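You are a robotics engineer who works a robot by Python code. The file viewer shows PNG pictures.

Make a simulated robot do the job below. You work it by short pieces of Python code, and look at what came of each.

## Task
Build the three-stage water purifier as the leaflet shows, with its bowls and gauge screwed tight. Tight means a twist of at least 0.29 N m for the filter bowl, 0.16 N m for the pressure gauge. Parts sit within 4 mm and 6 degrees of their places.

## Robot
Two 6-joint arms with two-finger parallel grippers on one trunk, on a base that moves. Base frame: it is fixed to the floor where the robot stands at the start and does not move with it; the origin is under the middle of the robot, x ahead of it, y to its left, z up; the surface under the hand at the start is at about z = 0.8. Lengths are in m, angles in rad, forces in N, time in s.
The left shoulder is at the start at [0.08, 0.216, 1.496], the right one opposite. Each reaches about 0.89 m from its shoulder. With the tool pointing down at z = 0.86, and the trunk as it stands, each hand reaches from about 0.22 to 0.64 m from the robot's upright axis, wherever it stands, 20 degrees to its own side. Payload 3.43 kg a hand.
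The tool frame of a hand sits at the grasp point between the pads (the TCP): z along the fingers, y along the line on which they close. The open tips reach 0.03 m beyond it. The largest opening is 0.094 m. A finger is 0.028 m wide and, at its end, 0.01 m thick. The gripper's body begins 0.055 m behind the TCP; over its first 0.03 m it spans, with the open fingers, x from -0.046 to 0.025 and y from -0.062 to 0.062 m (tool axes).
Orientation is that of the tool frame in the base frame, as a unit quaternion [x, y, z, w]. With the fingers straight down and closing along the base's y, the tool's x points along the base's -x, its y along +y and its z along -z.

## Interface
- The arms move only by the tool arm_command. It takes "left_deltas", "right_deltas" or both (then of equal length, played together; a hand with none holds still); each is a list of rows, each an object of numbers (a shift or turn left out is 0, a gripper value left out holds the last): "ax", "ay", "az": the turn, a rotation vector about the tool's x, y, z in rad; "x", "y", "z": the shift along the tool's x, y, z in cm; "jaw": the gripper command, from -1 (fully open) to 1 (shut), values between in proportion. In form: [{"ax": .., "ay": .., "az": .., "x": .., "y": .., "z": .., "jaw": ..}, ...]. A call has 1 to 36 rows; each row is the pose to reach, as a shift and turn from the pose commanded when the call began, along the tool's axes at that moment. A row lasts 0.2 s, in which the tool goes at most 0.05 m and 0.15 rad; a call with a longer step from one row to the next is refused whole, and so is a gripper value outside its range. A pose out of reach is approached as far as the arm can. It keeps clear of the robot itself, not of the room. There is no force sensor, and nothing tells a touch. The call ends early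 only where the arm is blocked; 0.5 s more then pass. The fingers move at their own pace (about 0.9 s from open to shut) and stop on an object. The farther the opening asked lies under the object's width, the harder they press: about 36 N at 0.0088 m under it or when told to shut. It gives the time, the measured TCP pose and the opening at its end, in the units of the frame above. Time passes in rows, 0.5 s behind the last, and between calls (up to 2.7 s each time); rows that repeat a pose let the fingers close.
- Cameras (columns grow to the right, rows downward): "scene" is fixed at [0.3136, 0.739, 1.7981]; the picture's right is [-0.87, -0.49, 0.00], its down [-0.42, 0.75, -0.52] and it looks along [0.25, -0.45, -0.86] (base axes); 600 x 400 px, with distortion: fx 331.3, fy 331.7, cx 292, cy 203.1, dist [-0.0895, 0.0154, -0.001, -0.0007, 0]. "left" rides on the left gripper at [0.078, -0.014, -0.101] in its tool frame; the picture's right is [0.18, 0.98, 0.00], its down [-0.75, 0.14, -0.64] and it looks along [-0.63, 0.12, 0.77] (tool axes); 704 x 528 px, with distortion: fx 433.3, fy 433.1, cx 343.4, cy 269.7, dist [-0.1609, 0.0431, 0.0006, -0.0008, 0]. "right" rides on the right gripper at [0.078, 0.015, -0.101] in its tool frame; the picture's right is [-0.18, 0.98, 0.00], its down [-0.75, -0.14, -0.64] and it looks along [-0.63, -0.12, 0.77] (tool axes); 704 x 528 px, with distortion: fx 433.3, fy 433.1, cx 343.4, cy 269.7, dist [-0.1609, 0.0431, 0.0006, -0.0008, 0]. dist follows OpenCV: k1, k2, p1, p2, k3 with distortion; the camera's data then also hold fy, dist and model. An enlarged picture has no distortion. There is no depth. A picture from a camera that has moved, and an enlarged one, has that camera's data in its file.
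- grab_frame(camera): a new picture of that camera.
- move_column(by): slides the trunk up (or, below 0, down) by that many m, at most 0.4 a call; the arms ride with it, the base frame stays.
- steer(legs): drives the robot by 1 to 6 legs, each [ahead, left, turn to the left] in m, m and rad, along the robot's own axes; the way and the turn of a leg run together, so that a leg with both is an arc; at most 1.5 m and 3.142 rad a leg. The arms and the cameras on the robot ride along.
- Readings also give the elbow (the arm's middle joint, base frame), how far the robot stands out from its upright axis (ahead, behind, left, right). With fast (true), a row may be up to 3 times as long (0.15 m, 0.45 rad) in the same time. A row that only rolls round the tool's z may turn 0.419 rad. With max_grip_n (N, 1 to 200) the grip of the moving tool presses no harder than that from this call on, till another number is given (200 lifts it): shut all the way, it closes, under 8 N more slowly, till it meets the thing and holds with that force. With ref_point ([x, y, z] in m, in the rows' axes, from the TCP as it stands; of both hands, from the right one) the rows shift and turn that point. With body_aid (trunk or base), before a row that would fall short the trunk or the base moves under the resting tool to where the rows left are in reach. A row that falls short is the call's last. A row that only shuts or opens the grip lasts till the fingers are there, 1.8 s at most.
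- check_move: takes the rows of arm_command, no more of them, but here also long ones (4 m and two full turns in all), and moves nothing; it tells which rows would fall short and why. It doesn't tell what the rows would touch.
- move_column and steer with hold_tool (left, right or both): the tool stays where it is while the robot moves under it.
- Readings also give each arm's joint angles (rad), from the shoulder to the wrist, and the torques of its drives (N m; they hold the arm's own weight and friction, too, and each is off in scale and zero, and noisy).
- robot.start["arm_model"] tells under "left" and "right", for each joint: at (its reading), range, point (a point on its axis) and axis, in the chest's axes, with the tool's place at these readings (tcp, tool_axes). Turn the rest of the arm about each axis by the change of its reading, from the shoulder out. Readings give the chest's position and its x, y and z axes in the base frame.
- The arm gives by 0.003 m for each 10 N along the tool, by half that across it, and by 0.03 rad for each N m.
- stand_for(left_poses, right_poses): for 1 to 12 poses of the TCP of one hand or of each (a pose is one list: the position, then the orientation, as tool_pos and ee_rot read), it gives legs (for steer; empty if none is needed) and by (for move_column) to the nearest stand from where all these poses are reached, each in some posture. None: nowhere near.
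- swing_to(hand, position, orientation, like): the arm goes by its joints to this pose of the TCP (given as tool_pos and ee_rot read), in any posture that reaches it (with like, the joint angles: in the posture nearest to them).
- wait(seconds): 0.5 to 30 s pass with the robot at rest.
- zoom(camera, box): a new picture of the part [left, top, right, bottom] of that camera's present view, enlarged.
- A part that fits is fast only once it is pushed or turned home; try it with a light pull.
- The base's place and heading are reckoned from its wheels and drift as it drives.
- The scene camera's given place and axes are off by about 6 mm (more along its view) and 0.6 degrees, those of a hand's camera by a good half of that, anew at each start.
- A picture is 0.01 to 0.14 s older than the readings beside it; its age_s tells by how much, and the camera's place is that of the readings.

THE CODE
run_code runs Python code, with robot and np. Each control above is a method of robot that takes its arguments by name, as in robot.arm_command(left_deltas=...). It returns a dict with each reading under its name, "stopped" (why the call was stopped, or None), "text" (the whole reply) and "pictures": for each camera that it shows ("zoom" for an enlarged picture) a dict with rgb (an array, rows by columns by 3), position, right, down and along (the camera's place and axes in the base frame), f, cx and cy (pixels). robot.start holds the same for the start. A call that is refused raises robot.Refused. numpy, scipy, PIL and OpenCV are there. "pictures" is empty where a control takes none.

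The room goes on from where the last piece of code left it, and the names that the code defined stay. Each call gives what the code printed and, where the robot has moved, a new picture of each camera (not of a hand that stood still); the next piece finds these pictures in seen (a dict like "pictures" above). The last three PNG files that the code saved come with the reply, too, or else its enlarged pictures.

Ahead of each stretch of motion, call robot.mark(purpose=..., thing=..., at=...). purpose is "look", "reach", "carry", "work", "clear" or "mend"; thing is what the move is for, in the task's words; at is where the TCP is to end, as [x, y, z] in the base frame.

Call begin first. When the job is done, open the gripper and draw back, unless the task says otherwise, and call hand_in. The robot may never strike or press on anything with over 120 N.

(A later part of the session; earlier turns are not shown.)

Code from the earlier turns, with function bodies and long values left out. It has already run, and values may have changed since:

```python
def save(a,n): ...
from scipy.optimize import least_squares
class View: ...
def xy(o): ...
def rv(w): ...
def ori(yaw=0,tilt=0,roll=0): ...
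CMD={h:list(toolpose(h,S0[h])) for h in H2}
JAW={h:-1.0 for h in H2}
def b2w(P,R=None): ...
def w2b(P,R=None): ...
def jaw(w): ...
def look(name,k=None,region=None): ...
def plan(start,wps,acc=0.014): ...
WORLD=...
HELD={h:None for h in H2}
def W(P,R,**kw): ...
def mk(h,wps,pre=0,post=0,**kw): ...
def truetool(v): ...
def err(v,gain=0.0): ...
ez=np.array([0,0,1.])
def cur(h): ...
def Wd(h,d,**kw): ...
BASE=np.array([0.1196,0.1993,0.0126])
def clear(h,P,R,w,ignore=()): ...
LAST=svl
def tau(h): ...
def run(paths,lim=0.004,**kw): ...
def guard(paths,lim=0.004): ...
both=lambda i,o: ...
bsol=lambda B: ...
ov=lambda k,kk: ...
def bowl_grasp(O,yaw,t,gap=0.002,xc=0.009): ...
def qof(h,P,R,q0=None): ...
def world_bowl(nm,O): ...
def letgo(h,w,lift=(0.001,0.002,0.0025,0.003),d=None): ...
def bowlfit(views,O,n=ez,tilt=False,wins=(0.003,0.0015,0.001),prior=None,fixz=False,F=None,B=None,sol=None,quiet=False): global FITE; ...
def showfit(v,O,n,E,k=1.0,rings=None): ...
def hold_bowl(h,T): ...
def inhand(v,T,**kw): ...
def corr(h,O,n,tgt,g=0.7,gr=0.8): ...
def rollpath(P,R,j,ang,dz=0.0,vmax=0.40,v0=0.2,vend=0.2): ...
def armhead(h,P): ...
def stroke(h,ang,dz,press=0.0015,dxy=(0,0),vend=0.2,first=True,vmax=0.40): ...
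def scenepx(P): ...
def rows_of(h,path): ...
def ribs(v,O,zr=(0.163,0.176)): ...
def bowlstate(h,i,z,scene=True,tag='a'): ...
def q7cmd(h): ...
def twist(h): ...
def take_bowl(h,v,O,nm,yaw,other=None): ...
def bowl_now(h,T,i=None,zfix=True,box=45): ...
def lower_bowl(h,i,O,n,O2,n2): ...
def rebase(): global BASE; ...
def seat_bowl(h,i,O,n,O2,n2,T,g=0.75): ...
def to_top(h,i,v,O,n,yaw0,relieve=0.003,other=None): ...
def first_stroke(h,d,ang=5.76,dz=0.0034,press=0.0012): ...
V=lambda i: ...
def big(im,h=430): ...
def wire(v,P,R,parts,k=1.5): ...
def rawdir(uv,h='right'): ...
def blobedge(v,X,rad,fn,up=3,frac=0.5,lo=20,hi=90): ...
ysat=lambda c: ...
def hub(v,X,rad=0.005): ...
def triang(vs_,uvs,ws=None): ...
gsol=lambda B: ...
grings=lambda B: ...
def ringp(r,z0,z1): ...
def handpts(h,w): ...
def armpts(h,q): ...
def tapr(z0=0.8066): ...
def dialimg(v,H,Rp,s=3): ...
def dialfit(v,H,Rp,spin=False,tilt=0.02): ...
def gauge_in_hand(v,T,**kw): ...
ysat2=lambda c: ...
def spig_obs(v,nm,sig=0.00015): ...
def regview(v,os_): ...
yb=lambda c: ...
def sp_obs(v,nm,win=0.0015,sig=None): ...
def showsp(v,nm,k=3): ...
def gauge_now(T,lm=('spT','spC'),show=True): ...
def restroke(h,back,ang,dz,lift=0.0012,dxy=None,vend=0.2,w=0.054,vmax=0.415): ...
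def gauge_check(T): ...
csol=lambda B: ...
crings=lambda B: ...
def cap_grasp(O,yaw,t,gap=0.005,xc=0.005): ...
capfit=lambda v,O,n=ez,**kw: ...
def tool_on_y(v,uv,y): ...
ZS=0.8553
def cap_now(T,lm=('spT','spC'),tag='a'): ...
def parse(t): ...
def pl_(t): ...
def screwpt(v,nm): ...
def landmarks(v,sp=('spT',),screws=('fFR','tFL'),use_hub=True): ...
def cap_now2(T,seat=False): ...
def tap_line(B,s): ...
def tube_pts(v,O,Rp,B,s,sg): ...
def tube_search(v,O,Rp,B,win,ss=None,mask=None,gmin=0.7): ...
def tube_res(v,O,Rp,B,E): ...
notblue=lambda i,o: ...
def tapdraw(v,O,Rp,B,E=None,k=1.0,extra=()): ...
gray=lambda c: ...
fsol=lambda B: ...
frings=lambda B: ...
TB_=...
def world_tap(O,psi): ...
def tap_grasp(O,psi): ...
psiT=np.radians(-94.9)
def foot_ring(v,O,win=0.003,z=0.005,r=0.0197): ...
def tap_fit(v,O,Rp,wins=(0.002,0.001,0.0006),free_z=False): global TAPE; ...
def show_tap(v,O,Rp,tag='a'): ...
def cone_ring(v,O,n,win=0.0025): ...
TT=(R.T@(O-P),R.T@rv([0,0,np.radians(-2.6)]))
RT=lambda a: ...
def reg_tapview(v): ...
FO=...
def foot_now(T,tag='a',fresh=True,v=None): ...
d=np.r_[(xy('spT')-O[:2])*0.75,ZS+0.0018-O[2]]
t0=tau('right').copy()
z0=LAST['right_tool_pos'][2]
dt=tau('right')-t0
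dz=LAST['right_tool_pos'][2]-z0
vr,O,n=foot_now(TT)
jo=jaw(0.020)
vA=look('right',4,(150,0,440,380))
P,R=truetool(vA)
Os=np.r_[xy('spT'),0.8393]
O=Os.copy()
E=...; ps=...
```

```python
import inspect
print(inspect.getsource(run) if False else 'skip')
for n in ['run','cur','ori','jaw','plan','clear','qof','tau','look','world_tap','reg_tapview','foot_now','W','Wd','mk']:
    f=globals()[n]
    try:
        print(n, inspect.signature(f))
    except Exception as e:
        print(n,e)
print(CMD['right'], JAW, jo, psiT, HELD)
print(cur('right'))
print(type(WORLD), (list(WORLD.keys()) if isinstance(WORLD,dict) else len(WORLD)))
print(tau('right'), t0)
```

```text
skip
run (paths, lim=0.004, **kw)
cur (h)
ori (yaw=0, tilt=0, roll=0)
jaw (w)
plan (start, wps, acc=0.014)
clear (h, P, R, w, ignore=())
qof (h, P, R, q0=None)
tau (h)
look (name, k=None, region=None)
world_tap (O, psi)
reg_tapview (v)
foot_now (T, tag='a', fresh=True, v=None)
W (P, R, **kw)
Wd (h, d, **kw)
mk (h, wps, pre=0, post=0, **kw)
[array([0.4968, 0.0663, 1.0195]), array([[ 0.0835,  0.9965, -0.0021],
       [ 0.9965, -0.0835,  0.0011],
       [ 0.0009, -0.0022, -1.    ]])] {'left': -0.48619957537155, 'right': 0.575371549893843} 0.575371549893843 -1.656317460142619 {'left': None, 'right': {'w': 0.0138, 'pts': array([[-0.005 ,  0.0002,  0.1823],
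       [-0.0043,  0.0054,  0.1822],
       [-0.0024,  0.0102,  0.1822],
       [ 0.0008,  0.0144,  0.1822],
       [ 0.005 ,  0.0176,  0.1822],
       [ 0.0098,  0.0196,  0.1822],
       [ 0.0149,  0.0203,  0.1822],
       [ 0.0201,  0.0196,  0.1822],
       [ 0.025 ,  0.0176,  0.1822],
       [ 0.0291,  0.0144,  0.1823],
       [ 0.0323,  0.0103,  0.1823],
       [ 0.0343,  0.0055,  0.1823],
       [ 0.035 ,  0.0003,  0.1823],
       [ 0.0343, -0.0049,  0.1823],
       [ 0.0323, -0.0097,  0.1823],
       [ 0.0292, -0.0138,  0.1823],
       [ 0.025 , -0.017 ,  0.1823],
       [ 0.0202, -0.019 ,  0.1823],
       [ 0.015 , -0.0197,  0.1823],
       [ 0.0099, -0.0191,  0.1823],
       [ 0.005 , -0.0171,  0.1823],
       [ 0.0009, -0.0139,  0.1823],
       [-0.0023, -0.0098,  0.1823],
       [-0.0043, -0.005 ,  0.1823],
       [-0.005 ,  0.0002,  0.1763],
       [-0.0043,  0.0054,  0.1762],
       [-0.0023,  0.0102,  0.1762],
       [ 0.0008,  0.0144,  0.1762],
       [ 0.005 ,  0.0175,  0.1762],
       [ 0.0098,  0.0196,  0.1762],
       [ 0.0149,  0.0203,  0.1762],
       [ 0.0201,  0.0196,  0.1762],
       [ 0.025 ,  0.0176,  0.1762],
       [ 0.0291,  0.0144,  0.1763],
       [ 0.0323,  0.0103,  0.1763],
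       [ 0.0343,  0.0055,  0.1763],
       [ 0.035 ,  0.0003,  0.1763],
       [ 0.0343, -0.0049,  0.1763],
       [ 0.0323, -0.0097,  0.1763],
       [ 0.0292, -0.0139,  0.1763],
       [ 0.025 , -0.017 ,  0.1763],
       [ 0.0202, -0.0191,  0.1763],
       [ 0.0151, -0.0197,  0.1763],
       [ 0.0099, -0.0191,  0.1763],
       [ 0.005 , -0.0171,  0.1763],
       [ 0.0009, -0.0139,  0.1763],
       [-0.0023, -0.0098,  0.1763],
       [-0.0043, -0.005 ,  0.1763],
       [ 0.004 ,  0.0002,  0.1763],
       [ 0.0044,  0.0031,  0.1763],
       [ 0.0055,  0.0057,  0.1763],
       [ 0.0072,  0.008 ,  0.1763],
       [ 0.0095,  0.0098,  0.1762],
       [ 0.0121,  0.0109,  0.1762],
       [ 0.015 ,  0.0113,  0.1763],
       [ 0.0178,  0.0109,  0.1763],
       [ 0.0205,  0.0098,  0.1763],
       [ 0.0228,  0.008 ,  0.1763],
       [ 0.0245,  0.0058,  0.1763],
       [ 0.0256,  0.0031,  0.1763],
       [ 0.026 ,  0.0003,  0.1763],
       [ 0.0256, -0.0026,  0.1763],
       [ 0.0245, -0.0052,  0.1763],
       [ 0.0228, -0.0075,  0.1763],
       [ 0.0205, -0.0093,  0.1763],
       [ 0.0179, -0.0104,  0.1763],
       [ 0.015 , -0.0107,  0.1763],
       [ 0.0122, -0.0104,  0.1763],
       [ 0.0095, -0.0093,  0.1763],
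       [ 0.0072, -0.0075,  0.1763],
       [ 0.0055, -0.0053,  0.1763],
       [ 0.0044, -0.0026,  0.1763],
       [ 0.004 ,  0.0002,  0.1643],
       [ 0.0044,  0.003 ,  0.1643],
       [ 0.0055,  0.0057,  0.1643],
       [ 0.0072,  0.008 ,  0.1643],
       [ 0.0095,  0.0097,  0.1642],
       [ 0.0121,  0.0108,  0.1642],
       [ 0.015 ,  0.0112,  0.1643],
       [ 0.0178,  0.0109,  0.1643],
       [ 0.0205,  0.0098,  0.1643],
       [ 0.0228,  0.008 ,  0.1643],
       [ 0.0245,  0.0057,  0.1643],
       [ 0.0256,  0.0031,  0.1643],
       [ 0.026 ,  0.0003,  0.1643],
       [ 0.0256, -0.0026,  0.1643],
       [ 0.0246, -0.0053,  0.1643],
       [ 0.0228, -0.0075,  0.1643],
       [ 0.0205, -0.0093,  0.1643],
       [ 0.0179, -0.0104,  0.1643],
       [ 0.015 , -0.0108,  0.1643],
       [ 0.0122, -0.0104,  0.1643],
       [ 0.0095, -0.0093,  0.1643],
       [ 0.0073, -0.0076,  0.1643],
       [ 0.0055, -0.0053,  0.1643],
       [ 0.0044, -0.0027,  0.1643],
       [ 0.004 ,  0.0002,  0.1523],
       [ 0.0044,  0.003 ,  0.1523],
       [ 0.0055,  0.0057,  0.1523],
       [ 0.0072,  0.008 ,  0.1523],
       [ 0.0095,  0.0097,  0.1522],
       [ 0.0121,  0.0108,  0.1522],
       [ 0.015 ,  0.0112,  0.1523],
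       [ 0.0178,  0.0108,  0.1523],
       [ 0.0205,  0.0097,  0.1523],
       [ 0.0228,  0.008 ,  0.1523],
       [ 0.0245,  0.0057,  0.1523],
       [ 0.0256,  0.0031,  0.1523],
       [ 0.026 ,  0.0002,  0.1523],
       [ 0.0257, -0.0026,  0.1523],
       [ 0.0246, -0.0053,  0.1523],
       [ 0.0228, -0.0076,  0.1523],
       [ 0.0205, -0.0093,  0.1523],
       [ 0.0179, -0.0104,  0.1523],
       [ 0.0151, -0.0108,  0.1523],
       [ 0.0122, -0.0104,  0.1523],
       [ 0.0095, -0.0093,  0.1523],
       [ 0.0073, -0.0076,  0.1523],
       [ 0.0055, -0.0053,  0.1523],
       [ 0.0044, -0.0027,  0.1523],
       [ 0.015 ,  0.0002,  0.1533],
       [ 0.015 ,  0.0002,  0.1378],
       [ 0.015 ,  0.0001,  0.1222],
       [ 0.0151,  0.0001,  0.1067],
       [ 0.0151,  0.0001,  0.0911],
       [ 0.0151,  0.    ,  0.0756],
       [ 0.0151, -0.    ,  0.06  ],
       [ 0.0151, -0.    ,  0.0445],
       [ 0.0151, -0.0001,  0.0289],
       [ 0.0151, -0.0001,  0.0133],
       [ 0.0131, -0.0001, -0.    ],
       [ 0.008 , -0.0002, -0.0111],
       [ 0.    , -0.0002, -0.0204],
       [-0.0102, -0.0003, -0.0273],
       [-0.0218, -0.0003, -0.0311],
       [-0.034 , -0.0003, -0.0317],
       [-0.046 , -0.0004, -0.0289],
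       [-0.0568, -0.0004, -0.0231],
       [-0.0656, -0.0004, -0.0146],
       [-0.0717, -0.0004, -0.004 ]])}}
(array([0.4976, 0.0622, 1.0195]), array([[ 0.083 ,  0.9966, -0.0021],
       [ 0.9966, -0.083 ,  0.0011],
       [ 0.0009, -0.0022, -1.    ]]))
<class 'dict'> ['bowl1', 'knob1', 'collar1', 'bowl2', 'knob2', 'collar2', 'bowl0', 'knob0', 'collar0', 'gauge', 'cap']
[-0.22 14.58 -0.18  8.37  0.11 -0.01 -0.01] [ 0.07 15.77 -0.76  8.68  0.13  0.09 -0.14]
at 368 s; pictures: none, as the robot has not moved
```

```python
import dis
print(w2b(CMD['right'][0]), b2w(cur('right')[0]))
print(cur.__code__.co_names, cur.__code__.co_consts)
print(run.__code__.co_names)
print({k:v for k,v in LAST.items() if k not in('pictures','text')})
print(BASE)
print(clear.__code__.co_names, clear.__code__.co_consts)
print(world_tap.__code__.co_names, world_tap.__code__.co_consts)
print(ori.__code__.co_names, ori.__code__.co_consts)
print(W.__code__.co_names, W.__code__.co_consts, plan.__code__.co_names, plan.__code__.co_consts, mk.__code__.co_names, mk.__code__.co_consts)
```

```text
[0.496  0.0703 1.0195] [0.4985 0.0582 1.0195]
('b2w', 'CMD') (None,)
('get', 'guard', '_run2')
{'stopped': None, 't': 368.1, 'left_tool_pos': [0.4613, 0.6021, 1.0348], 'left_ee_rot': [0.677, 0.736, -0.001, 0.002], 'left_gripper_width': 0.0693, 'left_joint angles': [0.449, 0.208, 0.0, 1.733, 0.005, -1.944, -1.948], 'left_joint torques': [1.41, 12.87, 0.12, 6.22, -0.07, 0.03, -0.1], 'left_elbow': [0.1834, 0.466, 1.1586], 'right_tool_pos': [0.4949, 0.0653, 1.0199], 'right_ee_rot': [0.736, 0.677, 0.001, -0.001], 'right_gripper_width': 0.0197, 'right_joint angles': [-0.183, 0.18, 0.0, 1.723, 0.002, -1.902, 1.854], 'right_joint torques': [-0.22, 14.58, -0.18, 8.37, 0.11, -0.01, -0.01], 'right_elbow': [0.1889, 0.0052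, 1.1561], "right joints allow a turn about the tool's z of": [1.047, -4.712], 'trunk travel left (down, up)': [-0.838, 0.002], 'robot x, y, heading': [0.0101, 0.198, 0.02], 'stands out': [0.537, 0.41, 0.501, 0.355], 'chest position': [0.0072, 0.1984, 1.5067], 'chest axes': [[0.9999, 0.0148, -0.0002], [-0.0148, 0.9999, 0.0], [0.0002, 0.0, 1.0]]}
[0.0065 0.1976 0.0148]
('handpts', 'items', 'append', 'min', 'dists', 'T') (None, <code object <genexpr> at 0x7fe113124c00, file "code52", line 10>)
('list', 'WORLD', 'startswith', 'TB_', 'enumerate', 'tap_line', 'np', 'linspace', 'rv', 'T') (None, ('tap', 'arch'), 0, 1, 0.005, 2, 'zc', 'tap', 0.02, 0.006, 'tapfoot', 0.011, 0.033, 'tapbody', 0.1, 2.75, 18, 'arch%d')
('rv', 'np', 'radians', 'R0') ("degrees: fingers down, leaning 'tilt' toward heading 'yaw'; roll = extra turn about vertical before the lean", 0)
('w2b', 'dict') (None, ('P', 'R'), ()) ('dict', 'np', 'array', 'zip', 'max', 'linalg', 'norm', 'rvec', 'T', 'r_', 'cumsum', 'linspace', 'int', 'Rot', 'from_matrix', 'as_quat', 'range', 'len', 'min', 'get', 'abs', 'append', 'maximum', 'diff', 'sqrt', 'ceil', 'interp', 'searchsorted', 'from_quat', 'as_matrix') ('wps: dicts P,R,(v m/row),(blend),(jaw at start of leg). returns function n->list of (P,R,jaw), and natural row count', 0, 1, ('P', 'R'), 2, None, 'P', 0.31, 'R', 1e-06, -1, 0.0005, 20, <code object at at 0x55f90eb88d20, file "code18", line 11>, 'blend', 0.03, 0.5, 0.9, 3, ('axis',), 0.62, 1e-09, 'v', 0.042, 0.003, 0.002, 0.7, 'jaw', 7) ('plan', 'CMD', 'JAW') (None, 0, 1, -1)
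at 368 s; pictures: none, as the robot has not moved
```

```python
P,R=CMD['right'][0].copy(),CMD['right'][1].copy()
ez=np.array([0,0,1.0])
P1=P+0.0012*R[:,1]
rows=[(P1,R,jo),(P1,R,1.0),(P1,R,1.0)]+[(P1+k*ez,R,1.0) for k in (0.001,0.003,0.005)]
robot.mark(purpose='work',thing='tap (light pull to try that it is fast)',at=(P1+0.005*ez).tolist())
sA=View('scene',6,None) if False else None
r=run({'right':rows},lim=-1,max_grip_n=1.5)
print(LAST['right_tool_pos'],LAST['right_gripper_width'],tau('right'),t0)
vB=look('right')
print(type(vB),type(vA))
```

```text
right 6 rows; joint margin (0.09, 5, 5) near: {'held-housing': (np.float64(1.2), 0)}
t 370.5 stopped None chest [0.0077 0.1985 1.5068]
  right cam-pose [0.4972 0.0639 1.0243] -cmd mm [-0.9 -2.3 -0.2] mrad [-1.8  3.3 -0.2] | read-cam [-0.3  1.2 -0.8] [ 0.9  0.3 -2.5] w 0.0148
     q [-0.182  0.188  0.     1.724  0.002 -1.918  1.852] tau [ 0.12 15.72 -0.67  9.08  0.26 -0.55 -0.16]
[0.4969, 0.0651, 1.0235] 0.0148 [ 0.12 15.72 -0.67  9.08  0.26 -0.55 -0.16] [ 0.07 15.77 -0.76  8.68  0.13  0.09 -0.14]
<class 'View'> <class 'View'>
at 371 s; pictures: scene, right, 2045_zoom.png, 2046_zoom.png, 2047_zoom.png
```

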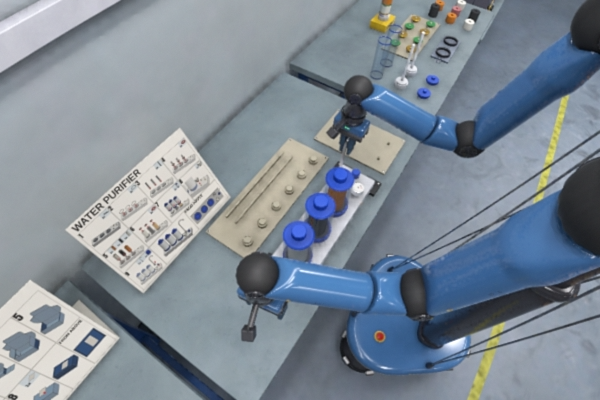

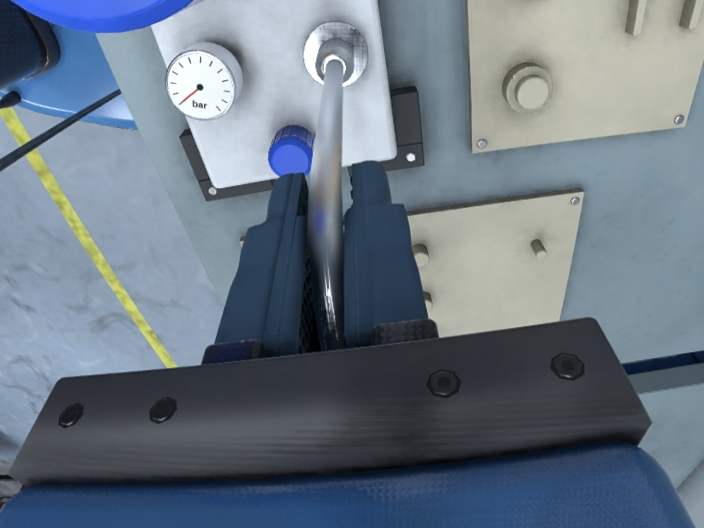

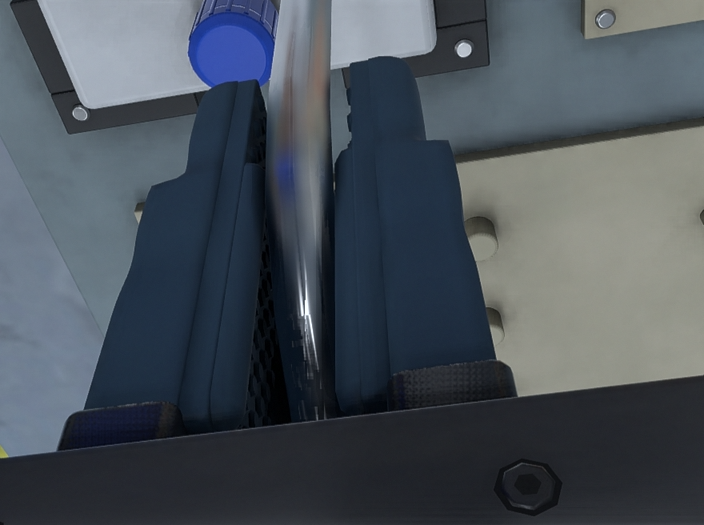

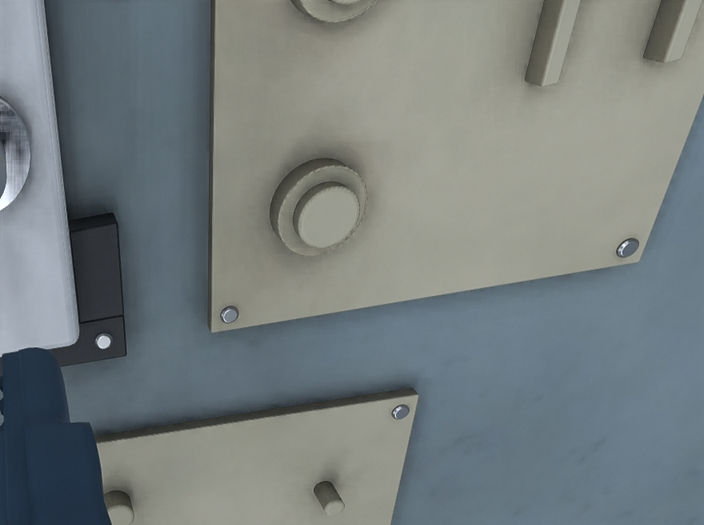

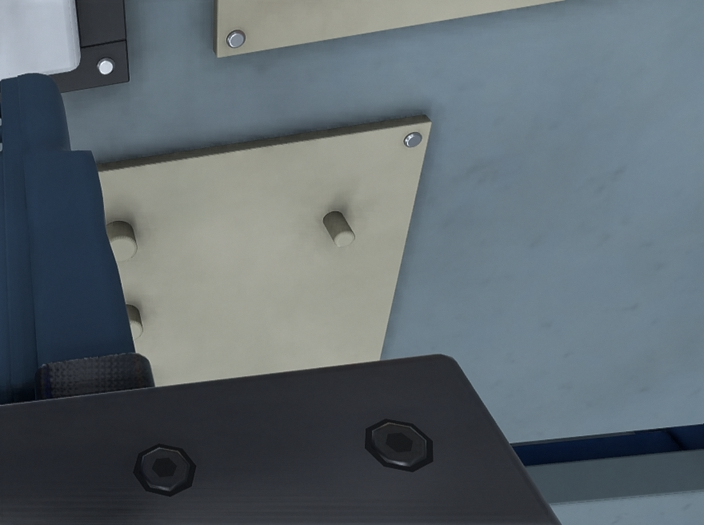

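```python
vB=look('right',4,(150,0,440,200))
reg_tapview(vB)
print(err(vB))
import cv2
def rect(v,c,z,half=0.035,res=0.0001):
    n=int(2*half/res)
    gx,gy=np.meshgrid(np.linspace(-half,half,n),np.linspace(-half,half,n))
    Pw=np.stack([c[0]+gx,c[1]+gy,np.full_like(gx,z)],-1).reshape(-1,3)
    uv=v.proj(Pw).reshape(n,n,2).astype(np.float32)
    return cv2.remap(np.asarray(v.im).astype(np.uint8),uv[...,0],uv[...,1],cv2.INTER_CUBIC)
a=rect(vA,xy('spT'),0.8393); b=rect(vB,xy('spT'),0.8393)
for im in (a,b):
    cv2.circle(im,(350,350),200,(255,0,0),1)
save(np.hstack([a,b]),'a.png')
print(vA.p,vB.p)
```

```text
solved 6 rms mm 0.060 bad []
  view shift mm [-0.6532  1.0521 -0.7101]
  true-cmd mm [-1.5 -1.2 -1. ] mrad [-0.3  3.8 -0.8]
None
[0.519  0.1368 1.1188] [0.521  0.1358 1.1226]
at 371 s; pictures: a.png
```

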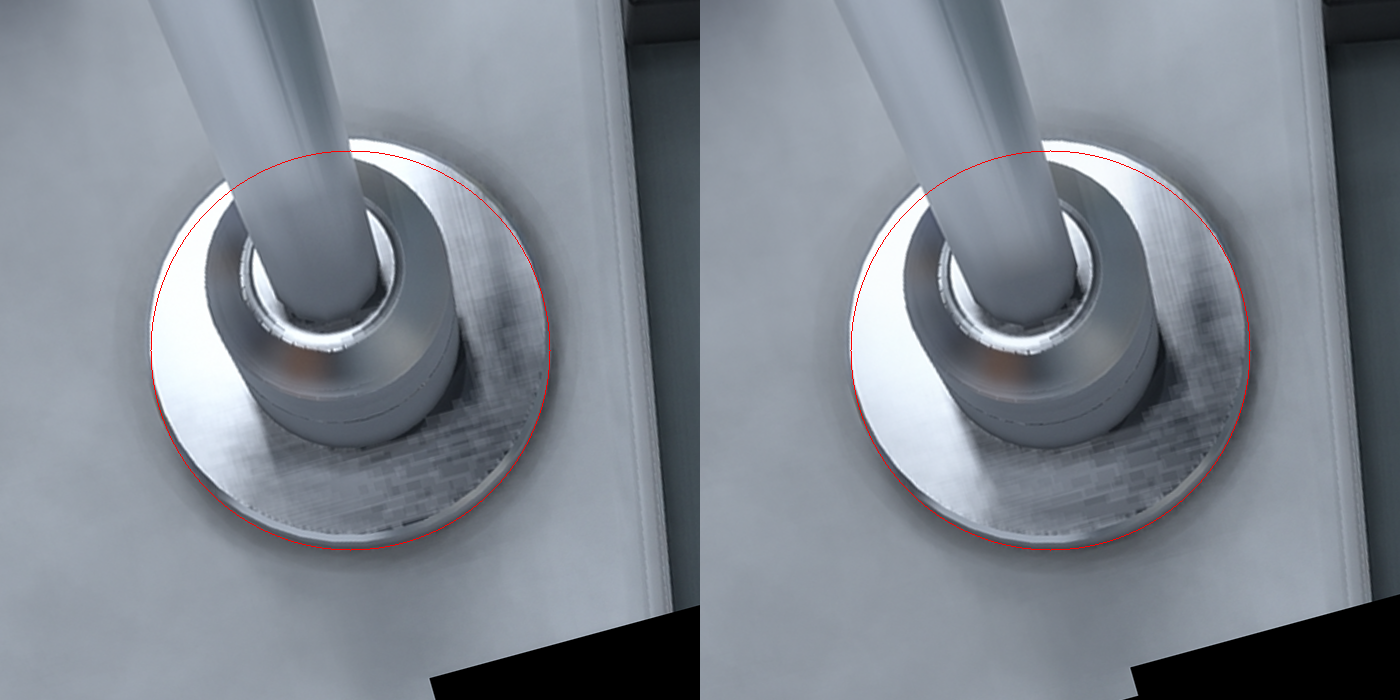

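```python
HELD['right']=None
world_tap(np.r_[xy('spT'),0.8393],psiT)
Pw,Rw=cur('right')
Rb=CMD['right'][1]
print(W(Pw,Rw))
from scipy.spatial.transform import Rotation as Rot
xt=Rw[:,0]
Rt=Rot.from_rotvec(np.radians(12)*np.cross([0,0,-1.0],np.array([np.cos(-0.4),np.sin(-0.4),0]))).as_matrix()@Rw
print(Rt[:,2])
wps=[W(Pw+0.022*ez-0.05*xt,Rw,blend=0.03),W(Pw+0.028*ez-0.125*xt,Rw,blend=0.04),W(np.array([0.455,-0.17,1.075]),Rt)]
jw=jaw(0.056)
st=(CMD['right'][0],CMD['right'][1],jw)
try:
    f,n=plan(st,wps)
    path=f(n)
    print(n)
    for p,R_,j in path:
        pw=b2w(p) if True else p
        print(np.round(p,3),round(j,2),clear('right',p,R_,0.056))
except Exception as e:
    import traceback; traceback.print_exc()
```

```text
{'P': array([0.498 , 0.0662, 1.0245]), 'R': array([[ 0.0835,  0.9965, -0.0021],
       [ 0.9965, -0.0835,  0.0011],
       [ 0.0009, -0.0022, -1.    ]])}
[ 0.1894 -0.0799 -0.9786]
Traceback (most recent call last):
  File "code200", line 14, in <module>
    f,n=plan(st,wps)
    ^^^
ValueError: too many values to unpack (expected 2)
at 371 s; pictures: none, as the robot has not moved
```

```python
out=plan(st,wps)
print([type(o) for o in out], out[1:])
f,n=out[0],out[1]
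path=f(n)
for p,R_,j in path:
    print(np.round(p,3),round(j,2),clear('right',p,R_,0.056))
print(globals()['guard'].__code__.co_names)
```

```text
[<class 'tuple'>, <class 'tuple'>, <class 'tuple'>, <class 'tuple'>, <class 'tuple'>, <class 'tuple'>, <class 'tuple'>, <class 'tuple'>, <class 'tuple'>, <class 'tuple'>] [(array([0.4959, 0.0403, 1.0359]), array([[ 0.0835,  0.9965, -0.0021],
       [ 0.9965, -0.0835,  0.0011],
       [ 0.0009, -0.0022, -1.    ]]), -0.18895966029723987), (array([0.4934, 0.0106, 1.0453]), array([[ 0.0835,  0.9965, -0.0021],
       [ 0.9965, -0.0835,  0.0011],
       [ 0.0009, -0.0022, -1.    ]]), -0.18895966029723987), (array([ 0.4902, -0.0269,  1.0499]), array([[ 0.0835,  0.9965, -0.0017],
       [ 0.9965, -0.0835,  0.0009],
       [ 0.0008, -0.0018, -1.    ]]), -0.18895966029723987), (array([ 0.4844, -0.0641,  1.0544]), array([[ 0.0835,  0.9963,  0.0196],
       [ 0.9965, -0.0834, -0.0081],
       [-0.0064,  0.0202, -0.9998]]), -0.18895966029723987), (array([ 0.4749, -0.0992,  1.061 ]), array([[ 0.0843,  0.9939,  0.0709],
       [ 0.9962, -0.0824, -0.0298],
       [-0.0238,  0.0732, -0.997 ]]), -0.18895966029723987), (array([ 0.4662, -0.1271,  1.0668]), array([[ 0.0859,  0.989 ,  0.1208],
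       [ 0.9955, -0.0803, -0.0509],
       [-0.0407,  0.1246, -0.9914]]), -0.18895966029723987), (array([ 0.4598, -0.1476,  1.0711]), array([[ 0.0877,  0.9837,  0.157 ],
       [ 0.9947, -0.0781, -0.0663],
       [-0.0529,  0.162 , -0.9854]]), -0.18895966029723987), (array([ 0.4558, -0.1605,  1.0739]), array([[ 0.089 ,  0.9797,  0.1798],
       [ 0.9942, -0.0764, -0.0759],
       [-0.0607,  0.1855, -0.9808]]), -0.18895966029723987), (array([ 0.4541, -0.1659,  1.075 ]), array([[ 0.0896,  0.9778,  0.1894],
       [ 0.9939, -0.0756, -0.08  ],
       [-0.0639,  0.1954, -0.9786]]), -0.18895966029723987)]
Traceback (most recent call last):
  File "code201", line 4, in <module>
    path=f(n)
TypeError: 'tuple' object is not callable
at 371 s; pictures: none, as the robot has not moved
```

```python
path=[(CMD['right'][0].copy(),CMD['right'][1].copy(),jw)]+out
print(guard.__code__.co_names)
for p,R_,j in path:
    pw=b2w(p)
    print(np.round(p,3),round(j,2),clear('right',p,R_,0.056))
run({'right':path},dry=True)
```

```text
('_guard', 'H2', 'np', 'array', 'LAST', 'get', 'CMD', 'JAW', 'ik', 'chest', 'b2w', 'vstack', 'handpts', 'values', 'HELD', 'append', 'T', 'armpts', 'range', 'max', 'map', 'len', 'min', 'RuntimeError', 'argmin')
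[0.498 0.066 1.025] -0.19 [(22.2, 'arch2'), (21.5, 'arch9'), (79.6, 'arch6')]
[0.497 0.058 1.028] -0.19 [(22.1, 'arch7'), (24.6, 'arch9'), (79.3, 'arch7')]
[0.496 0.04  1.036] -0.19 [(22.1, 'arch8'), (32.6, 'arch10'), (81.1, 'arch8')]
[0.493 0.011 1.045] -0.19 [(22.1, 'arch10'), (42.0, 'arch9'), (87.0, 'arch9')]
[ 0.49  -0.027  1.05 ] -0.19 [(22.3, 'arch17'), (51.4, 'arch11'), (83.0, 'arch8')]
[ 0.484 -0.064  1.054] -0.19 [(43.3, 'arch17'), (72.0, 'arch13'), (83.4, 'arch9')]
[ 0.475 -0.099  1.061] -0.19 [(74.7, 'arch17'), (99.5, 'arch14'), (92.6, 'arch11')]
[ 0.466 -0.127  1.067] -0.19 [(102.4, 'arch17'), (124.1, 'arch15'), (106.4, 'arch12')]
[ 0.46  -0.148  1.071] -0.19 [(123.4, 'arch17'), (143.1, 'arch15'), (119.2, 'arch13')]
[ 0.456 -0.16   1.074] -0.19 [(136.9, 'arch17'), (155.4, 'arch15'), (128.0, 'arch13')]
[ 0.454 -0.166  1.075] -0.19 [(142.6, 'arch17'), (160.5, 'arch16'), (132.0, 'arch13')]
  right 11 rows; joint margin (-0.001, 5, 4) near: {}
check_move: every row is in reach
at 371 s; pictures: scene
```

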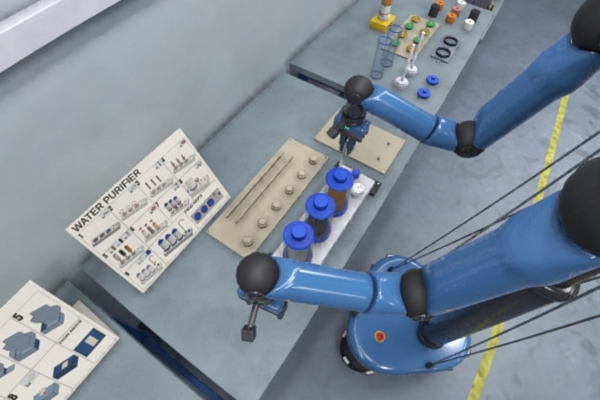

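```python
Rt2=Rot.from_rotvec(np.radians(4)*np.cross([0,0,-1.0],np.array([np.cos(-0.4),np.sin(-0.4),0]))).as_matrix()@Rw
wps=[W(Pw+0.012*ez-0.05*xt,Rw,blend=0.03),W(Pw+0.024*ez-0.125*xt,Rt2,blend=0.04),W(np.array([0.455,-0.17,1.075]),Rt)]
out=plan(st,wps)
path=[(CMD['right'][0].copy(),CMD['right'][1].copy(),jw)]+out
m=min(c[0] for p,R_,j in path for c in clear('right',p,R_,0.056))
print('min clearance',m)
assert m>15
robot.mark(purpose='clear',thing='tap',at=path[-1][0].tolist())
r=run({'right':path},max_grip_n=200)
print(LAST['stopped'],LAST['right_tool_pos'],LAST['right_gripper_width'])
```

```text
min clearance 21.5
  right 11 rows; joint margin (0.048, 5, 3) near: {}
t 373.5 stopped None chest [0.007  0.1983 1.5068]
  right cam-pose [ 0.4523 -0.1693  1.0757] -cmd mm [-1.7 -3.4  0.7] mrad [-0.2  5.8 -3.4] | read-cam [ 1.5  0.4 -0.3] [ 0.8 -0.4  2.8] w 0.0557
     q [ 0.412  0.065  0.     2.04  -0.003 -1.902  1.258] tau [-0.66 11.69 -0.8   7.87  0.06  0.22 -0.01]
None [0.4538, -0.1689, 1.0754] 0.0557
at 374 s; pictures: scene, right
```

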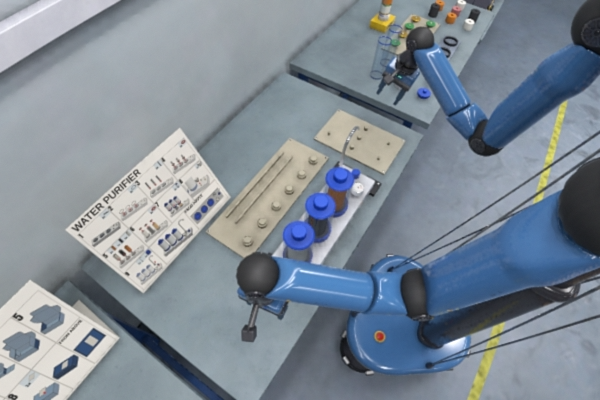

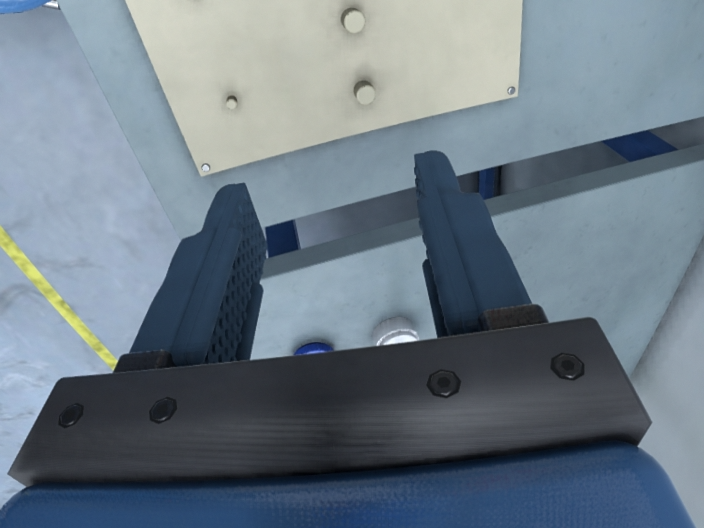

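```python
from PIL import Image
def z(box):
    return robot.zoom(camera='scene',box=list(box))['pictures']['zoom']['rgb']
a=z((270,110,420,270)); b=z((310,115,400,205)); c=z((60,120,240,300))
print(a.shape,b.shape,c.shape)
def up(im,h=800):
    im=Image.fromarray(np.asarray(im).astype(np.uint8)); return np.asarray(im.resize((int(im.width*h/im.height),h),Image.LANCZOS))
save(np.hstack([up(a),up(b)]),'a.png')
d=z((180,150,240,230)); e=z((150,190,230,260))
save(np.hstack([up(c),up(d)]),'b.png')
save(up(e),'c.png')
```

```text
(396, 600, 3) (396, 600, 3) (396, 600, 3)
at 374 s; pictures: c.png
```

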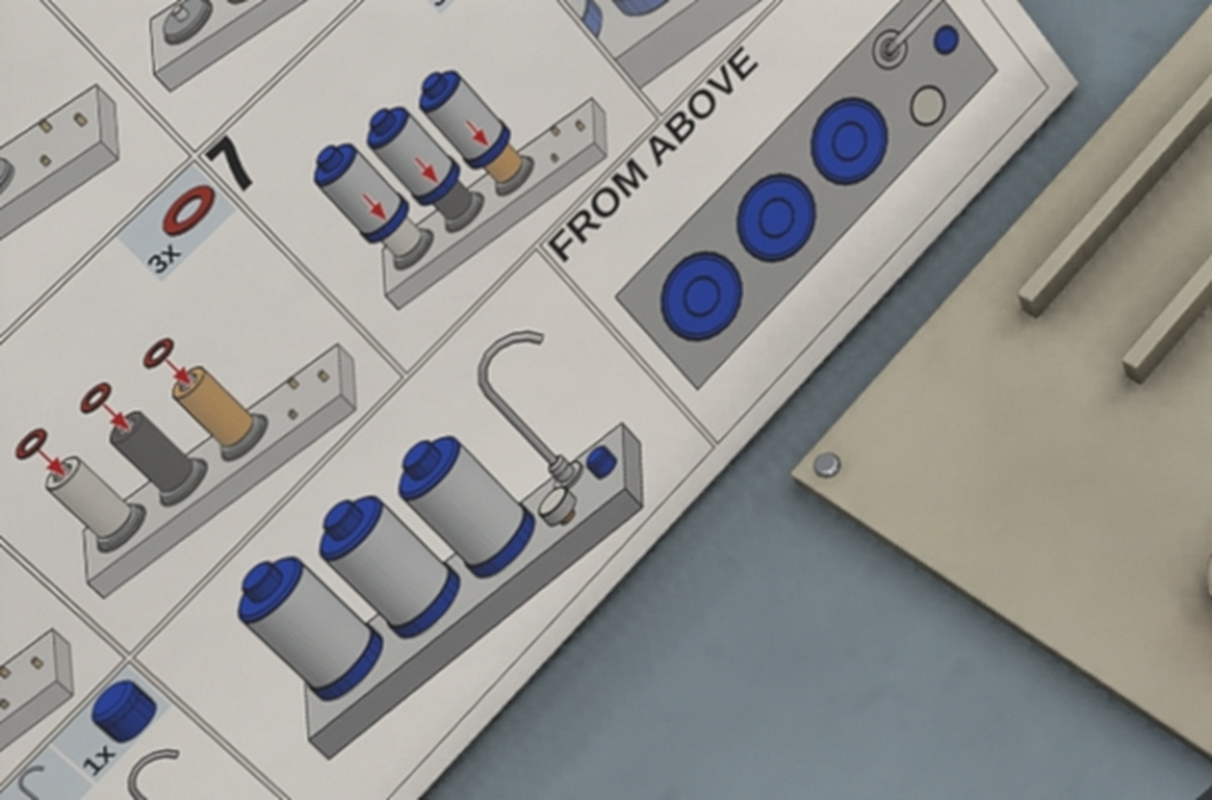

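```python
save(up(z((200,105,440,285)),700),'a.png')
save(up(z((300,115,410,210)),700),'b.png')
save(up(z((260,170,370,270)),700),'c.png')
```

```text
at 374 s; pictures: a.png, b.png, c.png
```

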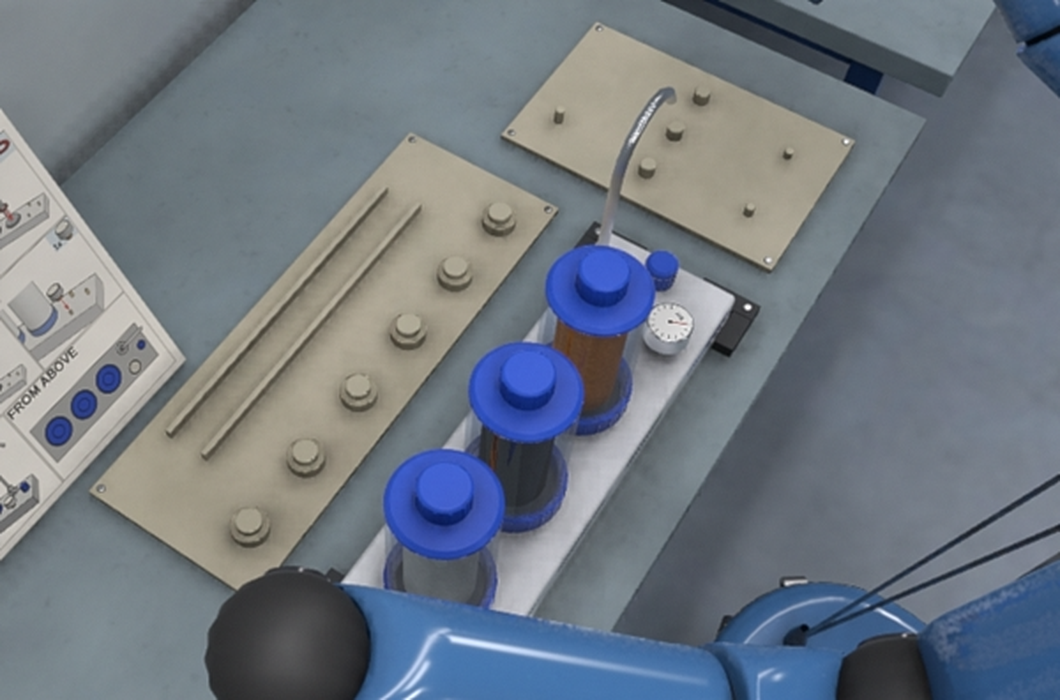

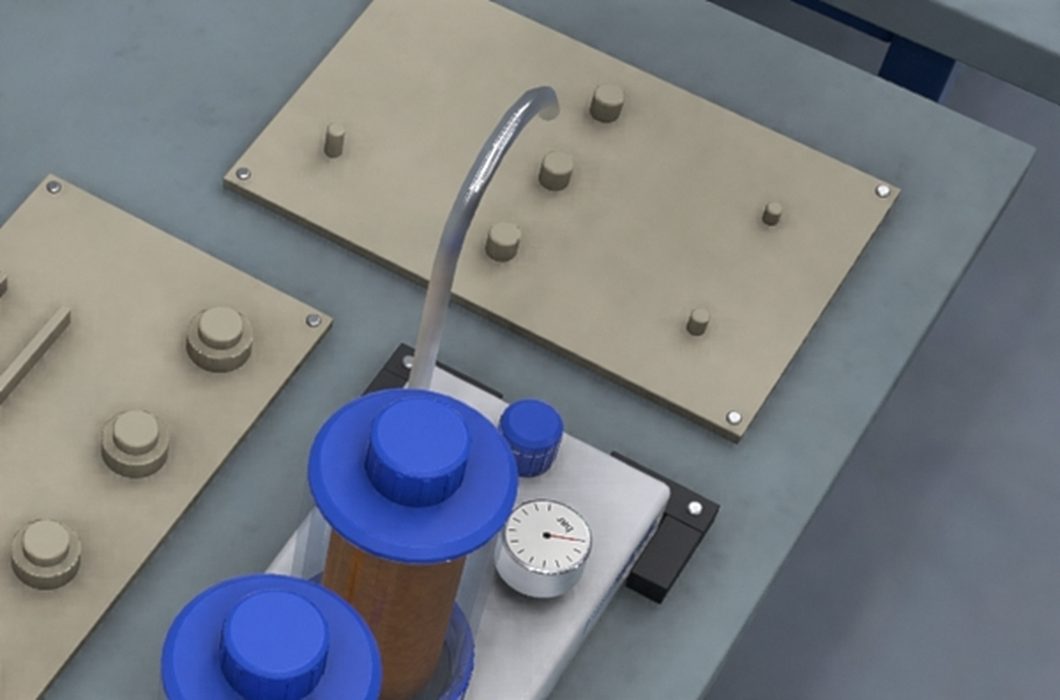

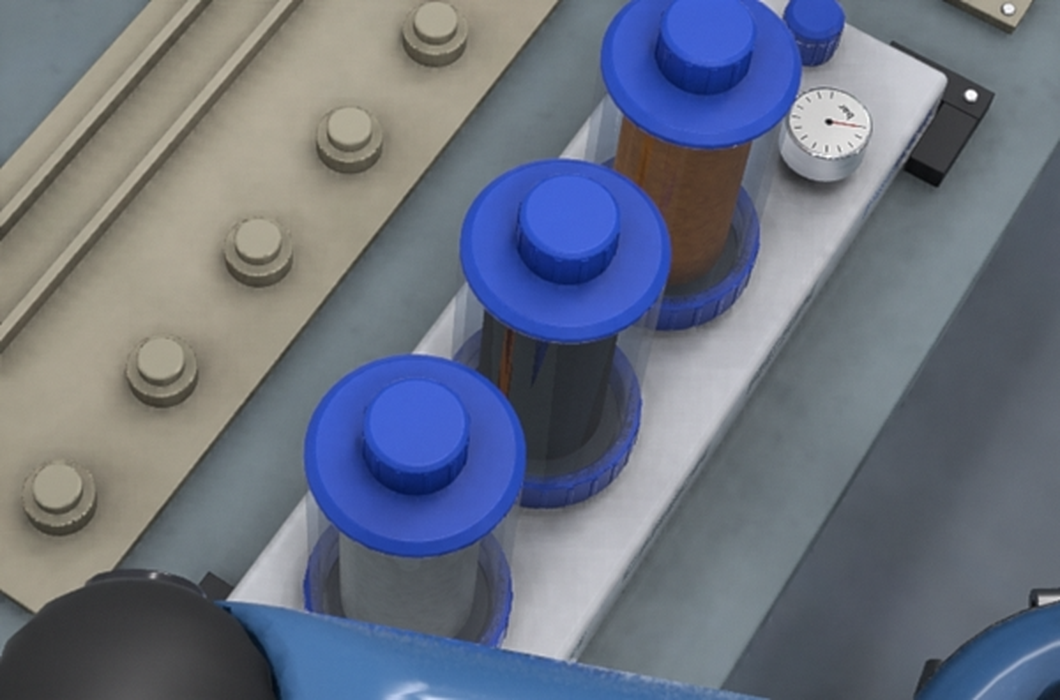

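Request:
hand_in()

```text
Handed in.
```

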